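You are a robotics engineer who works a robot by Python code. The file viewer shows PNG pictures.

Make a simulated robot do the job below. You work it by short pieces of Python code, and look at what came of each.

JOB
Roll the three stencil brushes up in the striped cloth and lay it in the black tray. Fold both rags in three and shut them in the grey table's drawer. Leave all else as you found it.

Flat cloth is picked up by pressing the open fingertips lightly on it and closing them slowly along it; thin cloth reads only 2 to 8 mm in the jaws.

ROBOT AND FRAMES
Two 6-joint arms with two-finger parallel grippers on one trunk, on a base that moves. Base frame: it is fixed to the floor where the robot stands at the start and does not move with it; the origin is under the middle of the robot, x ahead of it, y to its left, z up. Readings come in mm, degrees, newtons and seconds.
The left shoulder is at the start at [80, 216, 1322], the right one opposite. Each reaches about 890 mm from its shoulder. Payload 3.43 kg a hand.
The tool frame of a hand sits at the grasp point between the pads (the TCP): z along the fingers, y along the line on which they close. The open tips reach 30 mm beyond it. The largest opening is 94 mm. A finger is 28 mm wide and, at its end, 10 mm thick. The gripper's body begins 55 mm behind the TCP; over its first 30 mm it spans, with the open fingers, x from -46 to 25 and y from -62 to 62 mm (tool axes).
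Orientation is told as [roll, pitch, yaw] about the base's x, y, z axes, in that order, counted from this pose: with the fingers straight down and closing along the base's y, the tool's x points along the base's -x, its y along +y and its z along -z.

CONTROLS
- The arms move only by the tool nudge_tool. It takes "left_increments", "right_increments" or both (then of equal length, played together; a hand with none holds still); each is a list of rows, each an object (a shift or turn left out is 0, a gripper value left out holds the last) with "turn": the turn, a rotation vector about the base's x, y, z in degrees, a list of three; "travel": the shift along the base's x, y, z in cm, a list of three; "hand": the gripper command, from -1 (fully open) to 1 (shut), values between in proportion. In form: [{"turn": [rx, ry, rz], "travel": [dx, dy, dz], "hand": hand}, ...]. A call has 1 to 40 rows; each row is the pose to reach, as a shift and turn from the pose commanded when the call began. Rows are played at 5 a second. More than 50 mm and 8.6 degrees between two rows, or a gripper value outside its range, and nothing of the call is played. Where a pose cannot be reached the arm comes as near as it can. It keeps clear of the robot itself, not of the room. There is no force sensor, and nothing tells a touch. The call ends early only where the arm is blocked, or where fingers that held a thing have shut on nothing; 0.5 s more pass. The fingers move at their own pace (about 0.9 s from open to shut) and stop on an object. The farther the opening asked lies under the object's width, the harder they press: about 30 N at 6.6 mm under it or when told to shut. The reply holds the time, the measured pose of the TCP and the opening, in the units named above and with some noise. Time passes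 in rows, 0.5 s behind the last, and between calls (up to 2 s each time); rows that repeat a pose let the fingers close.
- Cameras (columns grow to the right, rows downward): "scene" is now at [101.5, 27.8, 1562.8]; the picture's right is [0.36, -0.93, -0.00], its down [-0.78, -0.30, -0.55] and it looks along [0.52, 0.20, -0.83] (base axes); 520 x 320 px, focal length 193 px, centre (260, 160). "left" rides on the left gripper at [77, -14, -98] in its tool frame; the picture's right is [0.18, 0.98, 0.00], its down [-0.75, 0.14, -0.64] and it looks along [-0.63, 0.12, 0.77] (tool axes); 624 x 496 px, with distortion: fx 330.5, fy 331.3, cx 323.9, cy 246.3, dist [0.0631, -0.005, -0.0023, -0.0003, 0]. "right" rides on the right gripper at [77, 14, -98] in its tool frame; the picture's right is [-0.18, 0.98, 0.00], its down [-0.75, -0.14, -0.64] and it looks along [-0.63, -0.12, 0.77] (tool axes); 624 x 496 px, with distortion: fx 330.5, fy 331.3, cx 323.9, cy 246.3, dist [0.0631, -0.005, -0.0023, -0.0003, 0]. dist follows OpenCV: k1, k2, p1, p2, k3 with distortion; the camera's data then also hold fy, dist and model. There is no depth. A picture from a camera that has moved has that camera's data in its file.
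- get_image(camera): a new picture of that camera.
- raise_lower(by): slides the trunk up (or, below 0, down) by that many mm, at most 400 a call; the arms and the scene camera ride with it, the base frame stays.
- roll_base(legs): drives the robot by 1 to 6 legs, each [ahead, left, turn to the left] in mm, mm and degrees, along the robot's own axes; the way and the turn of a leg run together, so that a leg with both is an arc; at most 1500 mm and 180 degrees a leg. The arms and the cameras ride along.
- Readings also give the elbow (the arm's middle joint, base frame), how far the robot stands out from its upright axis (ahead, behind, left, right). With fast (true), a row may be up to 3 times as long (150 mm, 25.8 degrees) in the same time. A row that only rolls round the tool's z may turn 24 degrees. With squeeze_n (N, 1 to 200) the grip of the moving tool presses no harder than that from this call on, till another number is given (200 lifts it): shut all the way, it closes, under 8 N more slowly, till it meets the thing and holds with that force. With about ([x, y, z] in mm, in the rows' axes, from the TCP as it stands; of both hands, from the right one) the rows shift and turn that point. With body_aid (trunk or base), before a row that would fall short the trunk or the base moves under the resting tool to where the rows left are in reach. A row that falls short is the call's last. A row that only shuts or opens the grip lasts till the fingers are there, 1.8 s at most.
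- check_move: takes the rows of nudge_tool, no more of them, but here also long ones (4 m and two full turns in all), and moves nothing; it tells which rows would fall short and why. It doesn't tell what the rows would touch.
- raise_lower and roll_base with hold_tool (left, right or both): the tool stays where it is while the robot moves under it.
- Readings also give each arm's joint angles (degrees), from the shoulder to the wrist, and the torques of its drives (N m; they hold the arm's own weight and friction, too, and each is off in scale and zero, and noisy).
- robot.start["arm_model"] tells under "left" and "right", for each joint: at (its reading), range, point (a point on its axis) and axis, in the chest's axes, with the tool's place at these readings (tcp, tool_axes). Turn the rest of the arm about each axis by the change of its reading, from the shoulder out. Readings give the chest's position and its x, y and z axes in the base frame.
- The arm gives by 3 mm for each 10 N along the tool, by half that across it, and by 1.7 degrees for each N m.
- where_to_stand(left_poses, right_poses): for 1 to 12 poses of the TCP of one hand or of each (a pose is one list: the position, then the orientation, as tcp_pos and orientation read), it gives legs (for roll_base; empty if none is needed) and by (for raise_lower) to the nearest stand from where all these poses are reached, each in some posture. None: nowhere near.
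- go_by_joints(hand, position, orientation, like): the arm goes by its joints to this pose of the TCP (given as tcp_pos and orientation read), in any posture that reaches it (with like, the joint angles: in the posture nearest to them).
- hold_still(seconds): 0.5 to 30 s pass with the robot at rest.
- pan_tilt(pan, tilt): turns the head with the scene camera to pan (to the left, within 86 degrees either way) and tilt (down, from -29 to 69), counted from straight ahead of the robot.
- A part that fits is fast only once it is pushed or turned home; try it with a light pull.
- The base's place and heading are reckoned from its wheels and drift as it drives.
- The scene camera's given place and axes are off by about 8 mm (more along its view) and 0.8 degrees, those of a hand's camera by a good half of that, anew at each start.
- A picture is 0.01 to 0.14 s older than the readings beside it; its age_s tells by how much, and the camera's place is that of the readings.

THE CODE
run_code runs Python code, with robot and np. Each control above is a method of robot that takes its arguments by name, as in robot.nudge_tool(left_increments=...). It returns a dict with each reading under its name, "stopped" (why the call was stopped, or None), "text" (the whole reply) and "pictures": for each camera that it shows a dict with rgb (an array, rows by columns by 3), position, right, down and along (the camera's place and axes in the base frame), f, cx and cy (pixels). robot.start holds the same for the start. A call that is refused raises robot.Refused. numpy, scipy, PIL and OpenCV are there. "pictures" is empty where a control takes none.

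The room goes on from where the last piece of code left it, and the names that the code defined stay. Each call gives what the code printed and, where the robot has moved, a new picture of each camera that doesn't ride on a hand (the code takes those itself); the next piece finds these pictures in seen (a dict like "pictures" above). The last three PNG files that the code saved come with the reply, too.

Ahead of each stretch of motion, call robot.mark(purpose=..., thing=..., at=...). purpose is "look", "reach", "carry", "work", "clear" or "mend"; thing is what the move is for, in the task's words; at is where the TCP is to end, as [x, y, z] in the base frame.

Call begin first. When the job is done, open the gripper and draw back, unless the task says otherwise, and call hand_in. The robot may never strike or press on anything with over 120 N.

Request:
begin()

```text
The code runs in /workdir/runs/start0.
clock: 0.0
left_tcp_pos: [470.1, 176.4, 861.2]
left_orientation: [0.1, 0.0, 0.1]
left_opening: 94.0
left_joint angles: [-5.8, 8.1, 0.0, 106.5, -0.1, -114.5, 5.8]
left_joint torques: [0.1, 10.09, 0.06, 7.95, 0.06, 0.01, 0.03]
left_elbow: [167.0, 207.0, 968.0]
right_tcp_pos: [430.3, -163.7, 856.8]
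right_orientation: [0.0, 0.0, 0.0]
right_opening: 94.0
right_joint angles: [-8.4, 2.2, 0.0, 112.9, 0.0, -115.1, 8.4]
right_joint torques: [-1.43, 10.35, 0.46, 7.18, 0.08, -0.04, 0.17]
right_elbow: [130.0, -208.0, 961.0]
trunk travel left (down, up): [-653.0, 187.0]
robot x, y, heading: [-1.2, -0.2, 0.1]
stands out: [520.0, 330.0, 300.0, 300.0]
chest position: [0.2, -0.0, 1321.5]
chest axes: [[1.0, 0.0, -0.0002], [0.0, 1.0, 0.0], [0.0002, 0.0, 1.0]]
head pan, tilt: [21.3, 56.4]
at 0 s; pictures: scene
```

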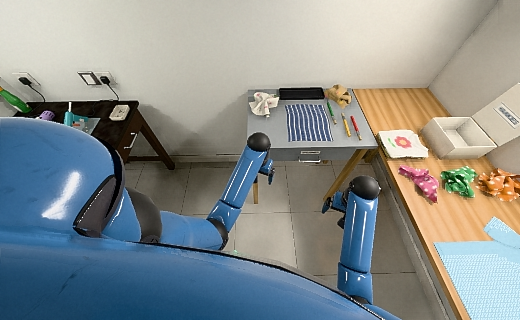

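```python
from PIL import Image
import json
print(robot.start.keys())
print(robot.start['arm_model'])
print(robot.start['text'])
def save(p,name,s=1):
    im=Image.fromarray(p['rgb']); 
    if s!=1: im=im.resize((im.width*s,im.height*s),Image.LANCZOS)
    im.save(name)
for c in ['scene','left','right']:
    r=robot.get_image(camera=c)
    p=r['pictures'][c]
    print({k:v for k,v in p.items() if k!='rgb'})
    save(p,c+'.png',3 if c=='scene' else 2)
    globals()['p0_'+c]=p
```

```text
dict_keys(['stopped', 'text', 'clock', 'left_tcp_pos', 'left_orientation', 'left_opening', 'left_joint angles', 'left_joint torques', 'left_elbow', 'right_tcp_pos', 'right_orientation', 'right_opening', 'right_joint angles', 'right_joint torques', 'right_elbow', 'trunk travel left (down, up)', 'robot x, y, heading', 'stands out', 'chest position', 'chest axes', 'head pan, tilt', 'pictures', 'arm_model'])
{'left': {'at': [-5.79, 8.08, 0.0, 106.49, -0.08, -114.54, 5.84], 'range': [[-107.0, 107.0], [-66.0, 124.0], [0.0, 0.0], [2.0, 147.0], [-164.0, 164.0], [-115.0, 115.0], [-172.0, 172.0]], 'point': [[79.7, 215.6, 102.1], [79.8, 215.6, 0.2], [95.0, 214.1, -107.4], [166.9, 206.8, -353.4], [274.2, 195.9, -344.8], [469.6, 176.1, -255.0], [469.6, 176.2, -325.0]], 'axis': [[-0.0002, 0.0, 1.0], [-0.1008, -0.9949, 0.0], [0.0, 0.0, 0.0], [-0.1008, -0.9949, 0.0], [-0.9047, 0.0917, -0.416], [-0.1002, -0.995, -0.0013], [-0.0009, -0.0012, 1.0]], 'slides': [False, False, False, False, False, False, False], 'tcp': [469.7, 176.4, -460.0], 'tool_axes': [[-1.0, -0.0015, -0.0009], [-0.0015, 1.0, 0.0012], [0.0009, 0.0012, -1.0]]}, 'right': {'at': [-8.44, 2.18, 0.0, 112.91, -0.02, -115.12, 8.45], 'range': [[-107.0, 107.0], [-66.0, 124.0], [0.0, 0.0], [2.0, 147.0], [-164.0, 164.0], [-115.0, 115.0], [-172.0, 172.0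]], 'point': [[79.7, -215.6, 102.1], [79.8, -215.6, 0.2], [83.9, -215.0, -108.4], [130.0, -208.2, -360.5], [236.6, -192.4, -350.9], [430.0, -163.6, -259.4], [430.0, -163.7, -329.4]], 'axis': [[0.0002, 0.0, -1.0], [0.1468, -0.9892, 0.0], [0.0, 0.0, 0.0], [0.1468, -0.9892, 0.0], [0.8958, 0.133, 0.4242], [0.1467, -0.9892, 0.0003], [-0.0003, -0.0003, -1.0]], 'slides': [False, False, False, False, False, False, False], 'tcp': [430.0, -163.7, -464.4], 'tool_axes': [[-1.0, 0.0001, 0.0003], [0.0001, 1.0, -0.0003], [-0.0003, -0.0003, -1.0]]}}
clock: 0.0
left_tcp_pos: [470.1, 176.4, 861.2]
left_orientation: [0.1, 0.0, 0.1]
left_opening: 94.0
left_joint angles: [-5.8, 8.1, 0.0, 106.5, -0.1, -114.5, 5.8]
left_joint torques: [0.1, 10.09, 0.06, 7.95, 0.06, 0.01, 0.03]
left_elbow: [167.0, 207.0, 968.0]
right_tcp_pos: [430.3, -163.7, 856.8]
right_orientation: [0.0, 0.0, 0.0]
right_opening: 94.0
right_joint angles: [-8.4, 2.2, 0.0, 112.9, 0.0, -115.1, 8.4]
right_joint torques: [-1.43, 10.35, 0.46, 7.18, 0.08, -0.04, 0.17]
right_elbow: [130.0, -208.0, 961.0]
trunk travel left (down, up): [-653.0, 187.0]
robot x, y, heading: [-1.2, -0.2, 0.1]
stands out: [520.0, 330.0, 300.0, 300.0]
chest position: [0.2, -0.0, 1321.5]
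chest axes: [[1.0, 0.0, -0.0002], [0.0, 1.0, 0.0], [0.0002, 0.0, 1.0]]
head pan, tilt: [21.3, 56.4]
{'position': array([ 101.5,   27.8, 1562.8]), 'right': array([ 3.637e-01, -9.315e-01, -1.000e-04]), 'down': array([-0.7756, -0.3028, -0.5539]), 'along': array([ 0.5159,  0.2015, -0.8326]), 'f': 193.2, 'cx': 260.0, 'cy': 160.0, 'age_s': 0.018}
{'position': array([393. , 162.2, 959.3]), 'right': array([-1.857e-01,  9.826e-01,  9.000e-04]), 'down': array([0.7538, 0.142 , 0.6416]), 'along': array([ 0.6302,  0.1198, -0.767 ]), 'f': 330.5, 'cx': 323.9, 'cy': 246.3, 'fy': 331.3, 'dist': array([ 0.0631, -0.005 , -0.0023, -0.0003,  0.    ]), 'model': 'radial', 'age_s': 0.034}
{'position': array([ 354.3, -150.1,  954.7]), 'right': array([ 0.1843,  0.9829, -0.0011]), 'down': array([ 0.7548, -0.1409,  0.6406]), 'along': array([ 0.6295, -0.1189, -0.7679]), 'f': 330.5, 'cx': 323.9, 'cy': 246.3, 'fy': 331.3, 'dist': array([ 0.0631, -0.005 , -0.0023, -0.0003,  0.    ]), 'model': 'radial', 'age_s': 0.039}
at 0 s; pictures: scene.png, left.png, right.png
```

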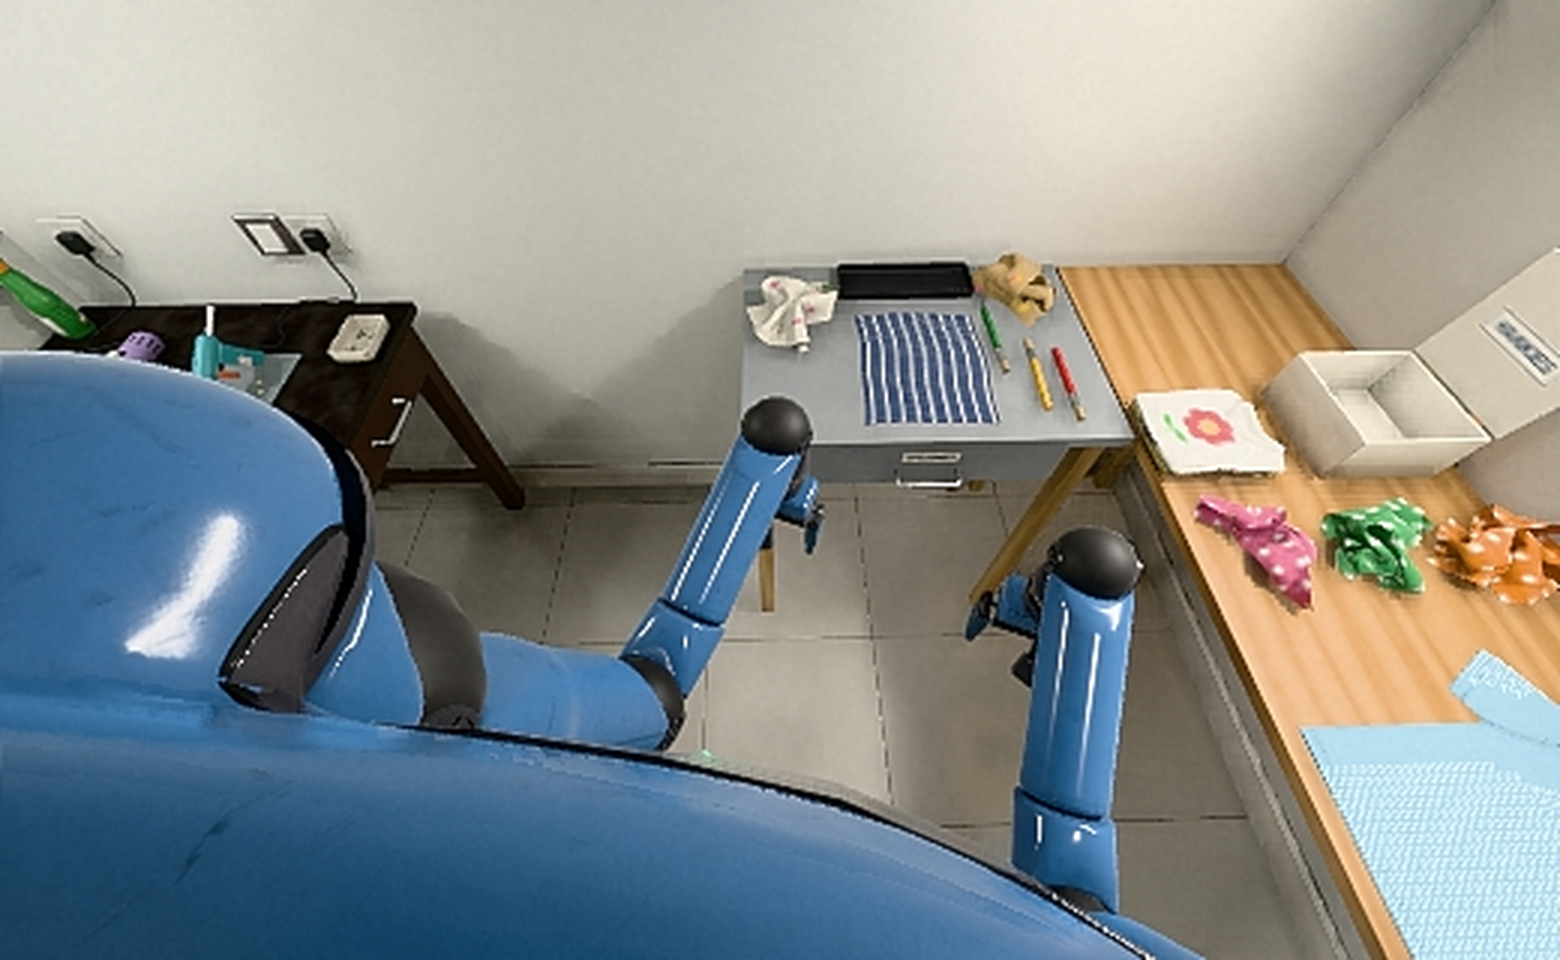

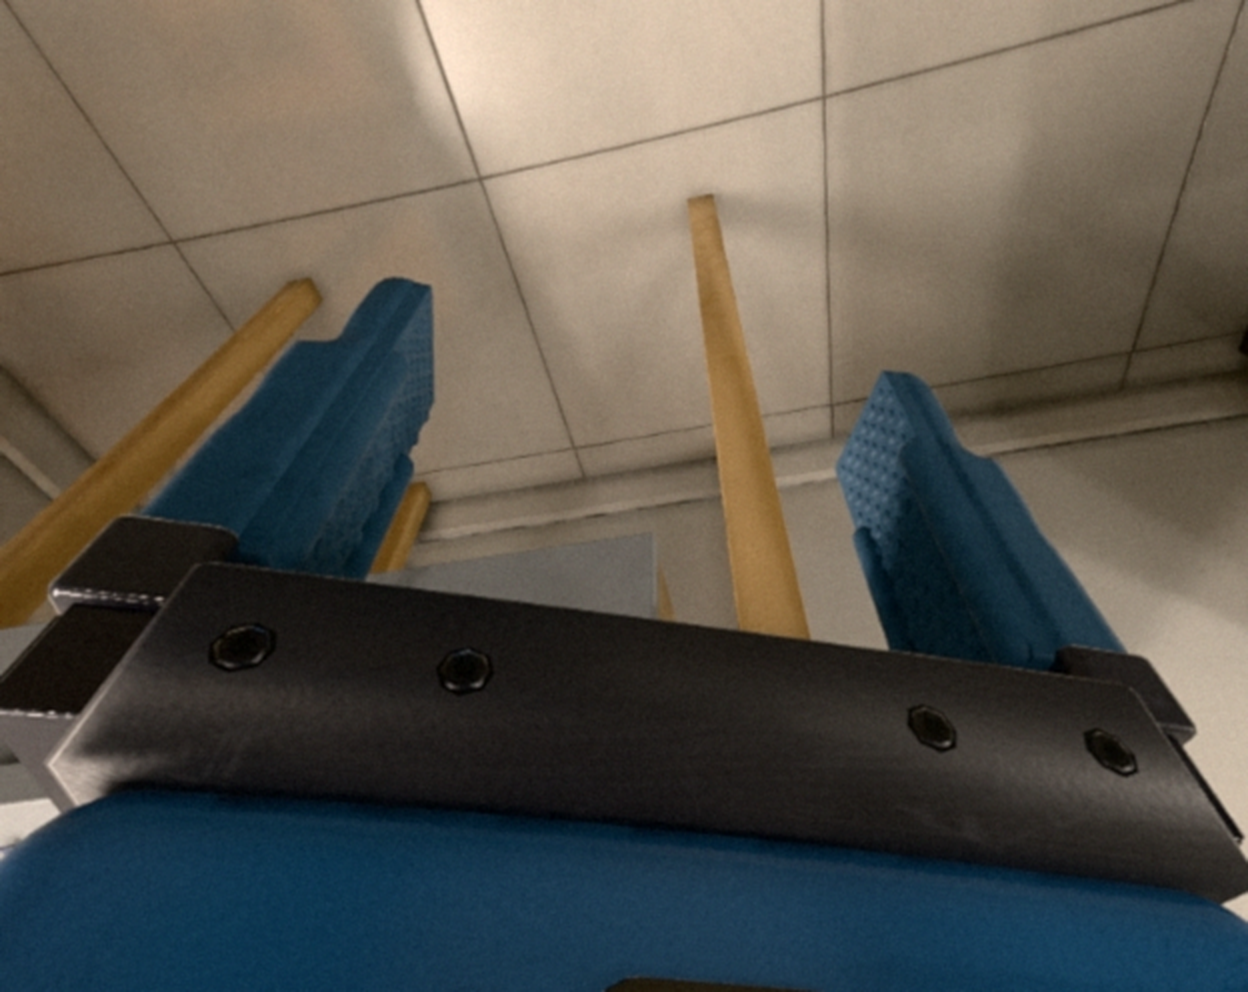

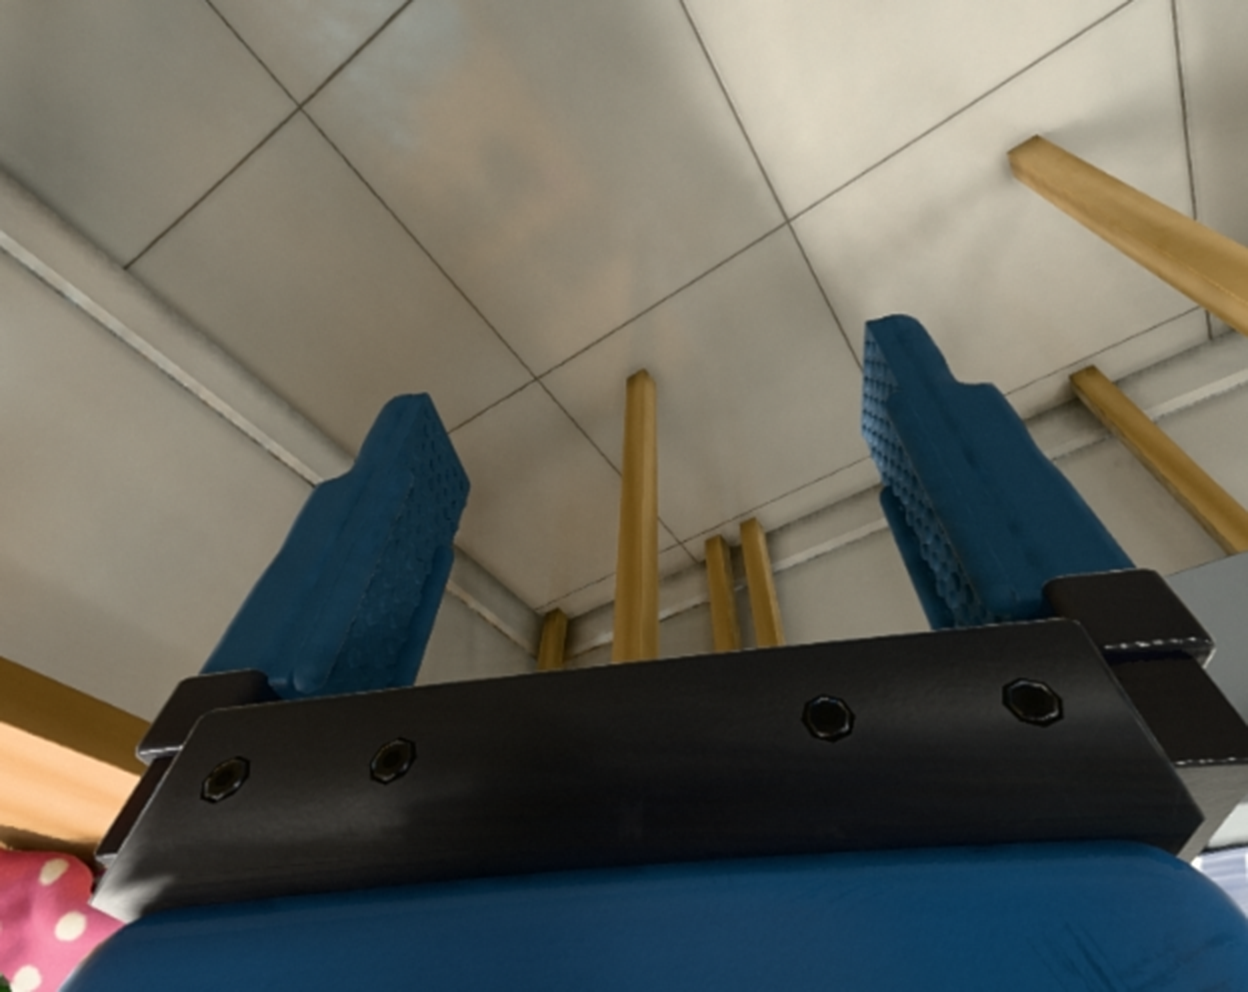

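```python
import cv2
def ray(p,u,v):
    if 'dist' in p:
        K=np.array([[p['f'],0,p['cx']],[0,p['fy'],p['cy']],[0,0,1]])
        x,y=cv2.undistortPoints(np.array([[[u,v]]],float),K,np.array(p['dist']))[0,0]
    else:
        x,y=(u-p['cx'])/p['f'],(v-p['cy'])/p['f']
    d=np.array(p['along'])+x*np.array(p['right'])+y*np.array(p['down'])
    return d/np.linalg.norm(d)
def onz(p,u,v,z):
    d=ray(p,u,v);o=np.array(p['position']);return o+d*(z-o[2])/d[2]
def proj(p,X):
    X=np.atleast_2d(np.array(X,float))-np.array(p['position'])
    c=np.stack([X@p['right'],X@p['down'],X@p['along']],1)
    if 'dist' in p:
        K=np.array([[p['f'],0,p['cx']],[0,p['fy'],p['cy']],[0,0,1]])
        return cv2.projectPoints(c,np.zeros(3),np.zeros(3),K,np.array(p['dist']))[0][:,0]
    return np.stack([p['cx']+p['f']*c[:,0]/c[:,2],p['cy']+p['f']*c[:,1]/c[:,2]],1)
def tri(*obs):
    A=np.zeros((3,3));b=np.zeros(3)
    for p,u,v in obs:
        d=ray(p,u,v);M=np.eye(3)-np.outer(d,d);A+=M;b+=M@np.array(p['position'])
    X=np.linalg.solve(A,b)
    return X,[round(float(np.linalg.norm(np.cross(ray(p,u,v),X-p['position']))),1) for p,u,v in obs]
def crop(p,box,s,name,grid=10):
    from PIL import ImageDraw
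    im=Image.fromarray(p['rgb']).crop(box); im=im.resize((im.width*s,im.height*s),Image.BICUBIC)
    d=ImageDraw.Draw(im)
    if grid:
        for u in range((box[0]//grid+1)*grid,box[2],grid):
            x=(u-box[0]+.5)*s; d.line([x,0,x,6],fill='red'); d.text((x+2,6),str(u),fill='red')
        for v in range((box[1]//grid+1)*grid,box[3],grid):
            y=(v-box[1]+.5)*s; d.line([0,y,6,y],fill='red'); d.text((8,y-4),str(v),fill='red')
    im.save(name)
crop(p0_scene,(235,70,405,215),8,'a.png')
np.set_printoptions(precision=1,suppress=True)
print('leg FL',onz(p0_scene,256,203.5,0),onz(p0_left,351,98,0),onz(p0_right,513,72,0))
print('leg FR',onz(p0_scene,325,200,0),onz(p0_left,152,142,0),onz(p0_right,320,187,0))
print('leg BR',onz(p0_left,210,243,0),onz(p0_right,376,261,0),'BL',onz(p0_right,543,185,0))
for z in [700,750,800,850]:
    print(z,[onz(p0_scene,u,v,z)[:2] for u,v in [(247,147),(377.5,147),(352,89),(248,89.5)]])
```

```text
leg FL [646.3 276.9   0. ] [651.5 287.1   0. ] [659.1 282.7   0. ]
leg FR [ 889.5 -260.2    0. ] [ 883.7 -258.7    0. ] [ 887.5 -264.1    0. ]
leg BR [1244.4 -107.7    0. ] [1247.5 -111.9    0. ] BL [1017.1  434.1    0. ]
700 [array([691.2, 336.5]), array([ 957.7, -346.1]), array([1437.5, -151.6]), array([1163.9,  533.9])]
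750 [array([657.1, 318.6]), array([ 908.1, -324.4]), array([1360.1, -141.2]), array([1102.3,  504.6])]
800 [array([622.9, 300.7]), array([ 858.4, -302.7]), array([1282.7, -130.8]), array([1040.8,  475.3])]
850 [array([588.7, 282.8]), array([ 808.8, -281.1]), array([1205.2, -120.4]), array([979.2, 445.9])]
at 0 s; pictures: a.png
```

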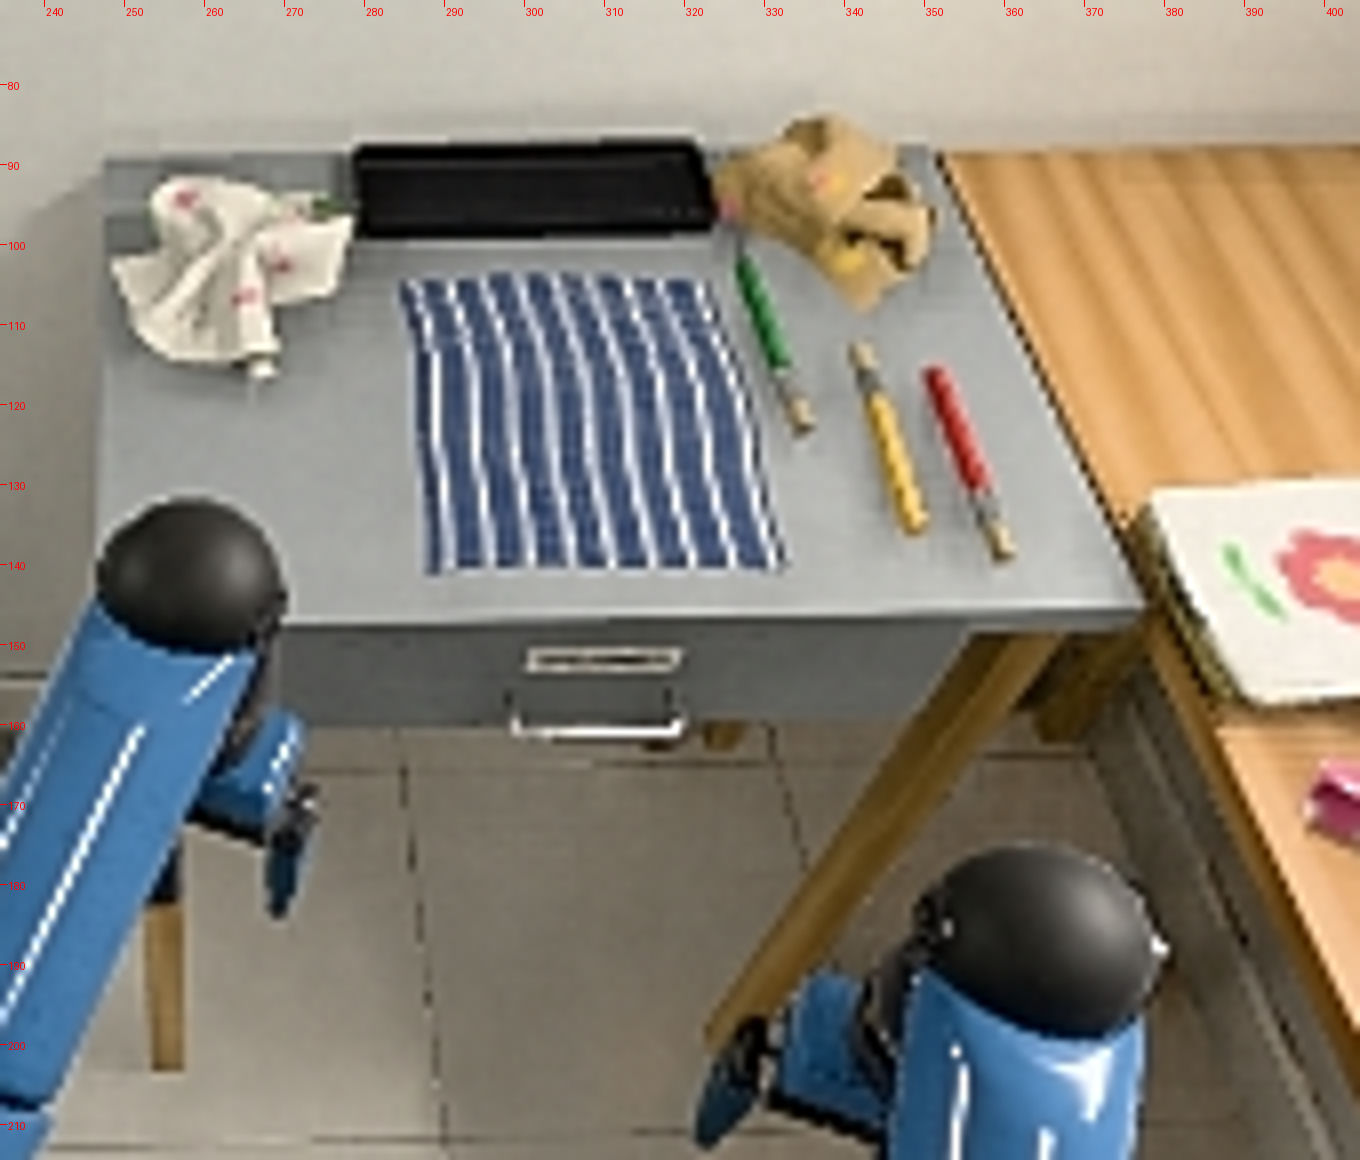

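```python
from scipy.spatial.transform import Rotation as Rot, Slerp
from scipy.optimize import least_squares
TH=np.radians(23.0); TO=np.array([740.6,-1,0.])
def setT(th,o):
    global TH,TO,RT
    TH=th;TO=np.array(o,float);RT=Rot.from_euler('z',TH).as_matrix()
setT(TH,TO)
def toT(X): return (np.array(X,float)-TO)@RT
def toB(X): return np.array(X,float)@RT.T+TO
ZT=800
def T(p,u,v,z=None): return toT(onz(p,u,v,ZT if z is None else z))
s=p0_scene
for n,(u,v) in dict(FL=(247,147),FR=(377.5,145.5),BR=(351,88),BL=(247.5,89.5),cFL=(287.5,141.5),cFR=(332.5,140.5),cBR=(323,104.5),cBL=(284.5,104.5),tFL=(279,99),tFR=(323.5,98.5),g1=(327,101.5),g2=(335,123.5),y1=(341.5,112.5),y2=(349,136),r1=(351,115.5),r2=(360,139),wood1=(378,147),wood2=(466,319)).items():
    print(n,T(s,u,v))
print('robot',toT([0,0,0]))
AM=robot.start['arm_model']
def fk(side,q):
    m=AM[side];R=np.eye(3);t=np.zeros(3);pts=[]
    for i in range(7):
        pt=np.array(m['point'][i]);pts.append(R@pt+t)
        if i==2: continue
        Ri=Rot.from_rotvec(np.array(m['axis'][i])*np.radians(q[i]-m['at'][i])).as_matrix()
        t=R@(pt-Ri@pt)+t;R=R@Ri
    return R@np.array(m['tcp'])+t,R@np.array(m['tool_axes']).T,pts
R0=np.diag([-1.,1,-1])
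def ori(yaw=0,pitch=0,roll=0):
    # table-frame orientation: yaw about z first, then tilts about table Y (pitch: + = fingers point to robot) and X
    return Rot.from_euler('x',roll,degrees=True).as_matrix()@Rot.from_euler('y',pitch,degrees=True).as_matrix()@Rot.from_euler('z',yaw,degrees=True).as_matrix()@R0
def ik(side,P,R,q0=None):
    m=AM[side];idx=[0,1,3,4,5,6];lo=np.array([m['range'][i][0] for i in idx]);hi=np.array([m['range'][i][1] for i in idx])
    q0=np.array(m['at'] if q0 is None else q0,float)
    def f(x):
        q=np.zeros(7);q[idx]=x;p,r,_=fk(side,q)
        return np.r_[p-P,200*Rot.from_matrix(r@R.T).as_rotvec()]
    r=least_squares(f,np.clip(q0[idx],lo+1e-3,hi-1e-3),bounds=(lo,hi),max_nfev=60)
    q=np.zeros(7);q[idx]=r.x
    return q,np.linalg.norm(r.fun)
for dz in [0,100]:
  for X in [50,200,350,400]:
    out=[]
    for pit in [-50,-25,0,25,50]:
        q,e=ik('right',np.array([X+350,-50,830-1321.5-dz]),ori(0,pit));out.append(round(e))
    print(dz,X,out)
```

```text
FL [  9.5 323.7 800. ]
FR [  -0.1 -327.2  800. ]
BR [ 458.4 -327.9  800. ]
BL [462.5 324.3 800. ]
cFL [ 38.6 119.  800. ]
cFR [  38.4 -110.4  800. ]
cBR [ 310.  -119.1  800. ]
cBL [316.6 106.5 800. ]
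tFL [366.4 134.6 800. ]
tFR [ 363.2 -133.3  800. ]
g1 [ 335.6 -148.4  800. ]
g2 [ 155.9 -152.   800. ]
y1 [ 239.9 -209.8  800. ]
y2 [  65.6 -202.7  800. ]
r1 [ 214.4 -256.6  800. ]
r2 [  44.1 -253.2  800. ]
wood1 [  -9.5 -326.3  800. ]
wood2 [-673.2 -352.4  800. ]
robot [-681.3  290.3    0. ]
0 50 [0, 0, 0, 44, 43]
0 200 [0, 0, 0, 0, 41]
0 350 [0, 0, 14, 73, 134]
0 400 [0, 0, 47, 105, 165]
100 50 [0, 0, 0, 0, 0]
100 200 [0, 0, 0, 17, 78]
100 350 [0, 6, 50, 105, 165]
100 400 [24, 41, 83, 137, 195]
at 0 s; pictures: none, as the robot has not moved
```

```python
cmd={};last={}
def Rread(o): return Rot.from_euler('xyz',o,degrees=True).as_matrix()@R0
def sync(r,sides=('left','right')):
    for s_ in sides: cmd[s_]=[np.array(r[s_+'_tcp_pos'],float),Rread(r[s_+'_orientation'])]
grip={'left':-1.,'right':-1.}
def H(mm): return float(np.clip(1-2*mm/94,-1,1))
def cur(side): return toT(cmd[side][0]),RT.T@cmd[side][1]
def show(r):
    last.update(r)
    for s_ in ('left','right'):
        R=RT.T@Rread(r[s_+'_orientation'])
        print(s_[0],toT(r[s_+'_tcp_pos']),'rpy',Rot.from_matrix(R@R0.T).as_euler('xyz',degrees=True),'open',r[s_+'_opening'],'q',np.array(r[s_+'_joint angles']).round().astype(int).tolist())
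    print('t',r['clock'],'chest',toT(r['chest position']),'stopped',r['stopped'])
def seg(a,b,step=40,ang=7,n=None):
    (p0,r0,h0),(p1,r1,h1)=a,b
    rv=Rot.from_matrix(r1@r0.T).as_rotvec()
    if n is None: n=max(1,int(np.ceil(max(np.linalg.norm(p1-p0)/step,np.degrees(np.linalg.norm(rv))/ang)-1e-6)))
    return [(p0+(p1-p0)*k/n,Rot.from_rotvec(rv*k/n).as_matrix()@r0,h0+(h1-h0)*k/n) for k in range(1,n+1)]
def W(p=None,R=None,o=None,**k): return dict(p=p,R=R,o=o,**k)
def plan(side,wps,start=None):
    a=start or (*cur(side),grip[side]);out=[];soft=[];a0=a
    for w in wps:
        b=(a[0] if w['p'] is None else np.array(w['p'],float),a[1] if w['R'] is None else w['R'],a[2] if w['o'] is None else H(w['o']))
        out+=seg(a,b,w.get('step',40),w.get('ang',7),w.get('n'));a=b
        if w.get('soft'): soft.append(len(out)-1)
    for i in soft:
        if i<len(out)-1:
            pv=out[i-1][0] if i>0 else a0[0]
            out[i]=(0.6*out[i][0]+0.2*pv+0.2*out[i+1][0],out[i][1],out[i][2])
    return out
def rows(side,path):
    P,R=cmd[side]
    return [dict(travel=((toB(p)-P)/10).tolist(),turn=np.degrees(Rot.from_matrix(RT@r@R.T).as_rotvec()).tolist(),hand=float(np.clip(h,-1,1))) for p,r,h in path]
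def pad(L,Rr):
    if L and Rr:
        n=max(len(L),len(Rr));L=L+[L[-1]]*(n-len(L));Rr=Rr+[Rr[-1]]*(n-len(Rr))
    return L,Rr
def check(L=None,R=None):
    L,R=pad(L,R);k={}
    if L:k['left_increments']=rows('left',L)
    if R:k['right_increments']=rows('right',R)
    r=robot.check_move(**k);print(r['text'][:900]);return r
def play(L=None,R=None,quiet=False,**kw):
    L,R=pad(L,R);n=len(L or R)
    for i in range(0,n,40):
        k=dict(kw)
        if L:k['left_increments']=rows('left',L[i:i+40])
        if R:k['right_increments']=rows('right',R[i:i+40])
        r=robot.nudge_tool(**k)
        for s_,pa in (('left',L),('right',R)):
            if pa:
                p,rr,h=pa[i:i+40][-1];cmd[s_]=[toB(p),RT@rr];grip[s_]=h
        last.update(r)
        if r['stopped']:
            print('STOPPED',r['text']);sync(r,[s_ for s_,pa in (('left',L),('right',R)) if pa]);break
    if not quiet: show(r)
    return r
def mark(purpose,thing,p): robot.mark(purpose=purpose,thing=thing,at=[float(x) for x in toB(p)])
def pic(c,name=None,s=2,flip=False):
    p=robot.get_image(camera=c)['pictures'][c]
    if name: save(p,name,s)
    return p
sync(robot.start)
for side,y in (('left',220),('right',-220)):
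    print(ik(side,np.array([420,y,1000-1321.5]),ori(0,-25)))
Lp=plan('left',[W(toT([420,230,1000]),RT.T@ori(0,-25))]);Rp=plan('right',[W(toT([420,-220,1000]),RT.T@ori(0,-25))])
r=check(Lp,Rp)
```

```text
(array([   1. ,   -2.4,    0. ,  143.4,    0.5, -115. ,   -0.7]), np.float64(4.412433139420628))
(array([   1. ,   -2.4,    0. ,  143.4,    0.5, -115. ,   -0.7]), np.float64(4.401552036442259))
left hand would fall short: row 2, 3, 4 (row 2: joint 5 at its end (1 is at the shoulder); short by 12.0 mm and 1.0 degrees; the last pose is in reach with the trunk moved by 50.0 mm; with body_aid the robot looks for a place from which the rows are in reach)
right hand would fall short: row 2, 3, 4 (row 2: joint 5 at its end (1 is at the shoulder); short by 22.0 mm and 3.0 degrees; the last pose is in reach with the trunk moved by 50.0 mm; with body_aid the robot looks for a place from which the rows are in reach)
at 0 s; pictures: scene
```

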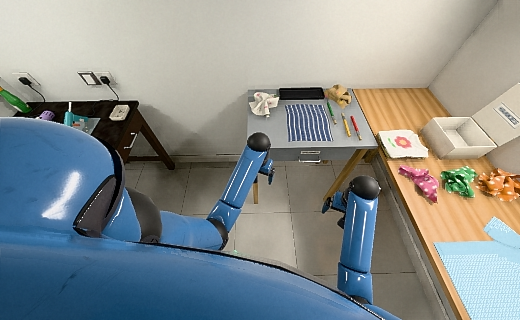

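```python
mark('reach','stencil brushes',[60,-215,1000])
r=robot.raise_lower(by=70);sync(r)
Lp=plan('left',[W(toT([430,225,1000]),RT.T@ori(0,-25),n=4)]);Rp=plan('right',[W(toT([430,-225,1000]),RT.T@ori(0,-25),n=4)])
r=play(Lp,Rp)
goal=toB([-375,10,0]);print(goal, r['robot x, y, heading'], r['stands out'])
```

```text
l [-197.5  329.8 1000.4] rpy [ -0.1 -25.2 -23. ] open 94.0 q [2, -8, 0, 135, 1, -101, -2]
r [-373.7  -84.7 1000.6] rpy [  0.1 -25.1 -23. ] open 94.0 q [2, -8, 0, 135, 1, -101, -2]
t 2.8 chest [-680.8  290.1 1391.5] stopped None
[ 391.5 -138.3    0. ] [-1.3, -0.2, 0.1] [460.0, 330.0, 300.0, 300.0]
at 3 s; pictures: scene
```

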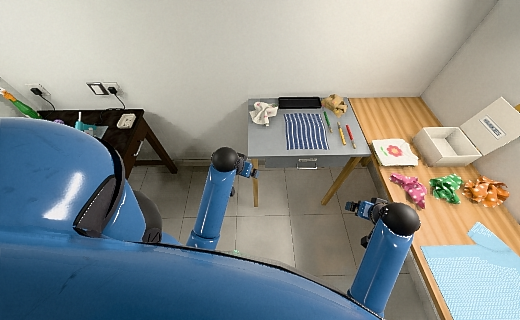

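```python
r=robot.roll_base(legs=[[360,-213,22.9]]);sync(r);show(r);print(r['robot x, y, heading'],r['stands out'])
r=robot.pan_tilt(pan=0,tilt=58)
s1=pic('scene','scene.png',3);l1=pic('left','left.png');r1=pic('right','right.png')
```

```text
l [  50.3  241.2 1000.6] rpy [ -0.2 -25.2   0.3] open 94.0 q [2, -8, 0, 135, 1, -101, -2]
r [  52.8 -208.7 1001.6] rpy [ -0.  -25.1   0.4] open 94.0 q [2, -8, 0, 135, 1, -102, -2]
t 6.4 chest [-378.3   13.7 1391.5] stopped None
[389.1, -135.0, 23.2] [460.0, 390.0, 370.0, 360.0]
at 8 s; pictures: scene, scene.png, left.png, right.png
```

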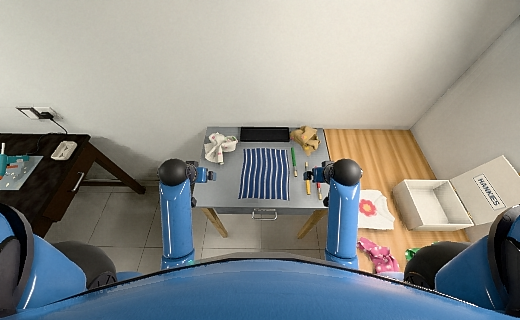

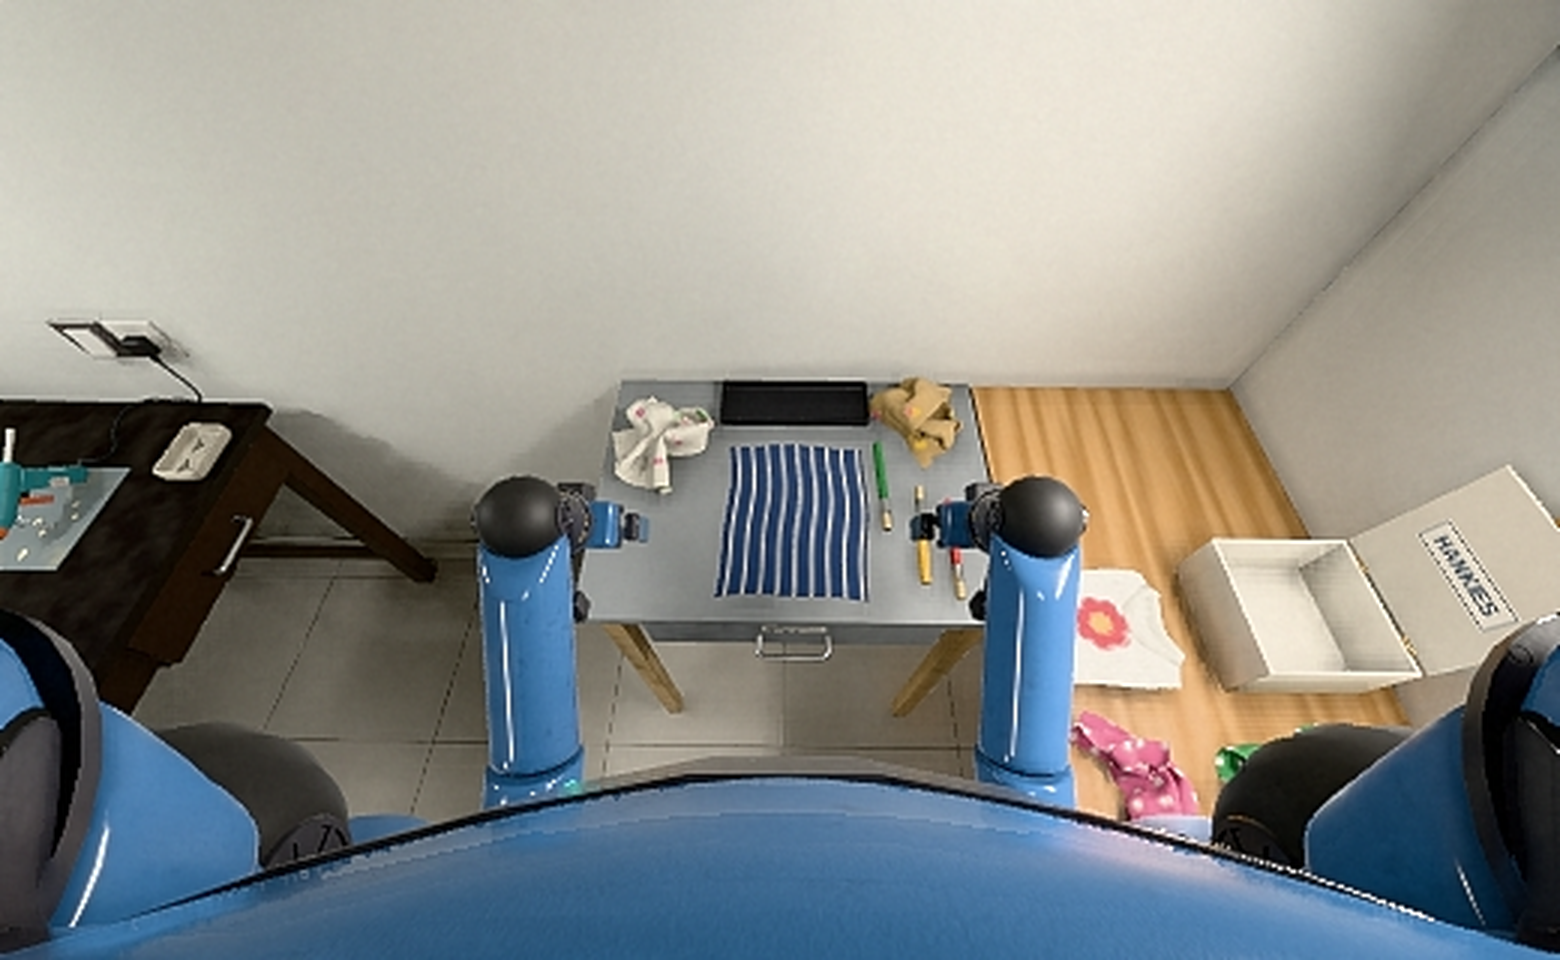

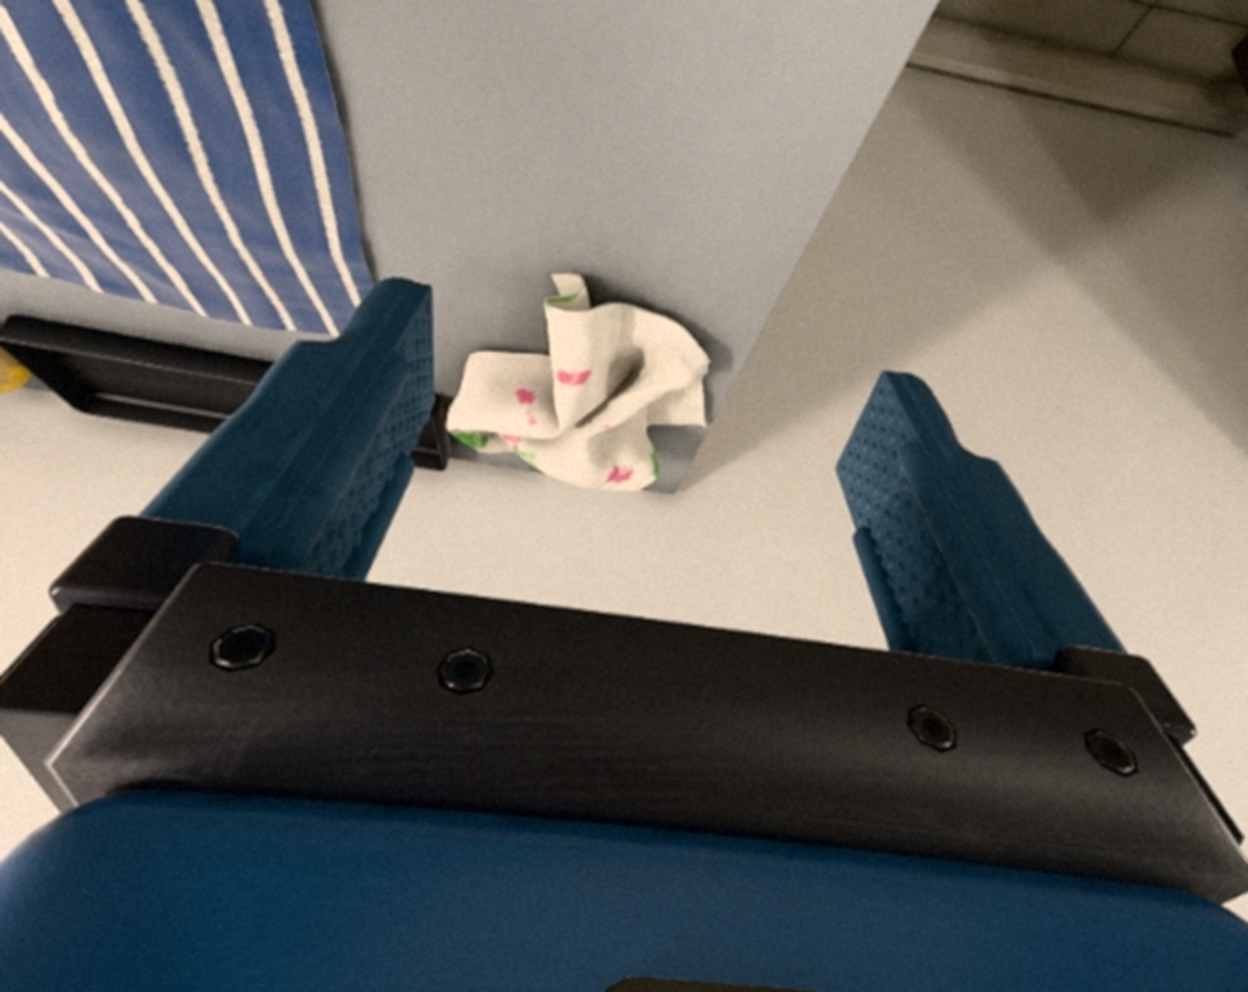

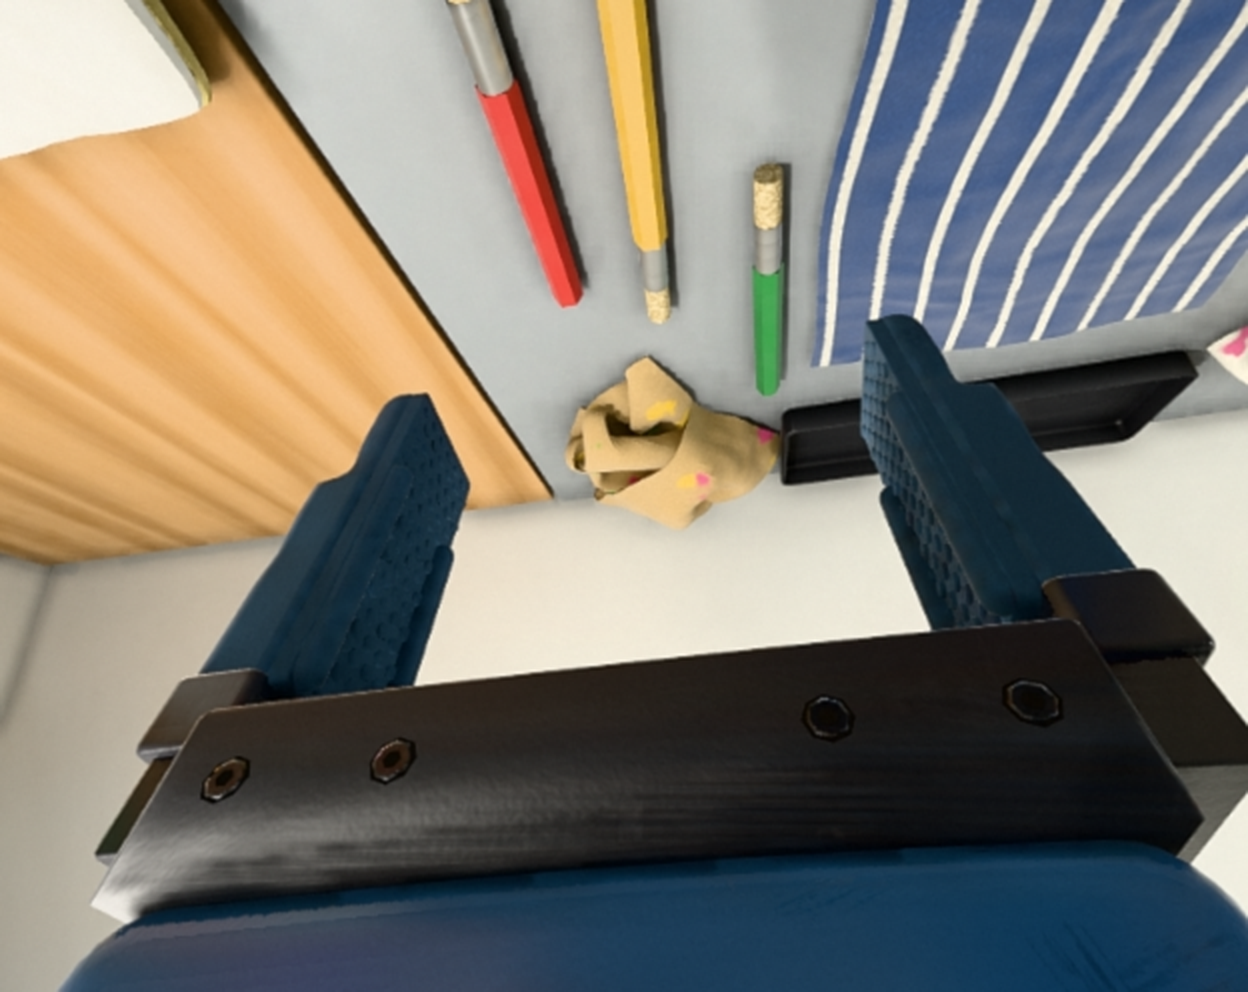

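```python
for a,b in [((335,335),(1180,309)),((292,330),(1133,318)),((246,325),(1084,328)),((203,315),(1036,340)),((152,302),(992,346)),((97,291),(948,349)),((12,317),(785,410)),((444,468),(1133,436))]:
    X,e=tri((l1,a[0]/2,a[1]/2),(r1,b[0]/2,b[1]/2));print(toT(X),e)
for n,b,c in [('g1',(767,393),(877,442)),('g2',(768,168),(887,529)),('cBR',(812,366),(862,450)),('BR',(553,497),(970,385))]:
    X,e=tri((s1,c[0]/3-.33,c[1]/3-.33),(r1,b[0]/2,b[1]/2));print(n,toT(X),e)
def ortho(p,name=None,z=None,X=(-30,490),Y=(-350,350),s=2,grid=50):
    z=ZT if z is None else z
    xs=np.arange(X[1],X[0],-1/s);ys=np.arange(Y[1],Y[0],-1/s)
    G=np.stack(np.meshgrid(xs,ys,indexing='ij'),-1).reshape(-1,2)
    P=toB(np.c_[G,np.full(len(G),z)])-np.array(p['position'])
    c=np.stack([P@p['right'],P@p['down'],P@p['along']],1);x=c[:,0]/c[:,2];y=c[:,1]/c[:,2]
    if 'dist' in p:
        k1,k2,p1,p2,_=p['dist'];r2=x*x+y*y;f=1+k1*r2+k2*r2*r2
        x,y=x*f+2*p1*x*y+p2*(r2+2*x*x),y*f+p1*(r2+2*y*y)+2*p2*x*y
        x[r2>3]=9
    x[c[:,2]<=0]=9
    u=(p['cx']+p['f']*x).reshape(len(xs),-1).astype('f4');v=(p['cy']+p.get('fy',p['f'])*y).reshape(len(xs),-1).astype('f4')
    im=Image.fromarray(cv2.remap(np.ascontiguousarray(p['rgb']),u,v,cv2.INTER_CUBIC))
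    from PIL import ImageDraw
    d=ImageDraw.Draw(im)
    gx=range(int(np.ceil(X[0]/grid))*grid,X[1],grid);gy=range(int(np.ceil(Y[0]/grid))*grid,Y[1],grid)
    for a in gx:
        d.text((2,(X[1]-a)*s-5),str(a),fill='red')
        for b in gy:
            px,py=(Y[1]-b)*s,(X[1]-a)*s;d.line([px-3,py,px+3,py],fill='red');d.line([px,py-3,px,py+3],fill='red')
    for b in gy: d.text(((Y[1]-b)*s-8,2),str(b),fill='red')
    if name: im.save(name)
    return im
ortho(s1,'a.png');ortho(l1,'b.png');ortho(r1,'c.png')
```

```text
[302.5  75.3 814.2] [3.6, 3.6]
[303.   51.2 815.1] [3.0, 3.0]
[304.4  25.8 815.8] [2.5, 2.5]
[307.3   1.1 814.5] [4.3, 4.3]
[304.7 -24.5 814.5] [5.0, 5.0]
[301.6 -50.4 814.7] [3.9, 3.9]
[ 375.  -143.3  796. ] [3.4, 3.4]
[462.6 123.1 816.7] [3.3, 3.3]
g1 [ 323.5 -155.2  812.6] [4.6, 4.6]
g2 [ 157.7 -156.4  804. ] [2.8, 2.8]
cBR [ 309.1 -127.2  807.8] [3.1, 3.1]
BR [ 464.7 -344.5  798.5] [3.6, 3.6]
at 8 s; pictures: a.png, b.png, c.png
```

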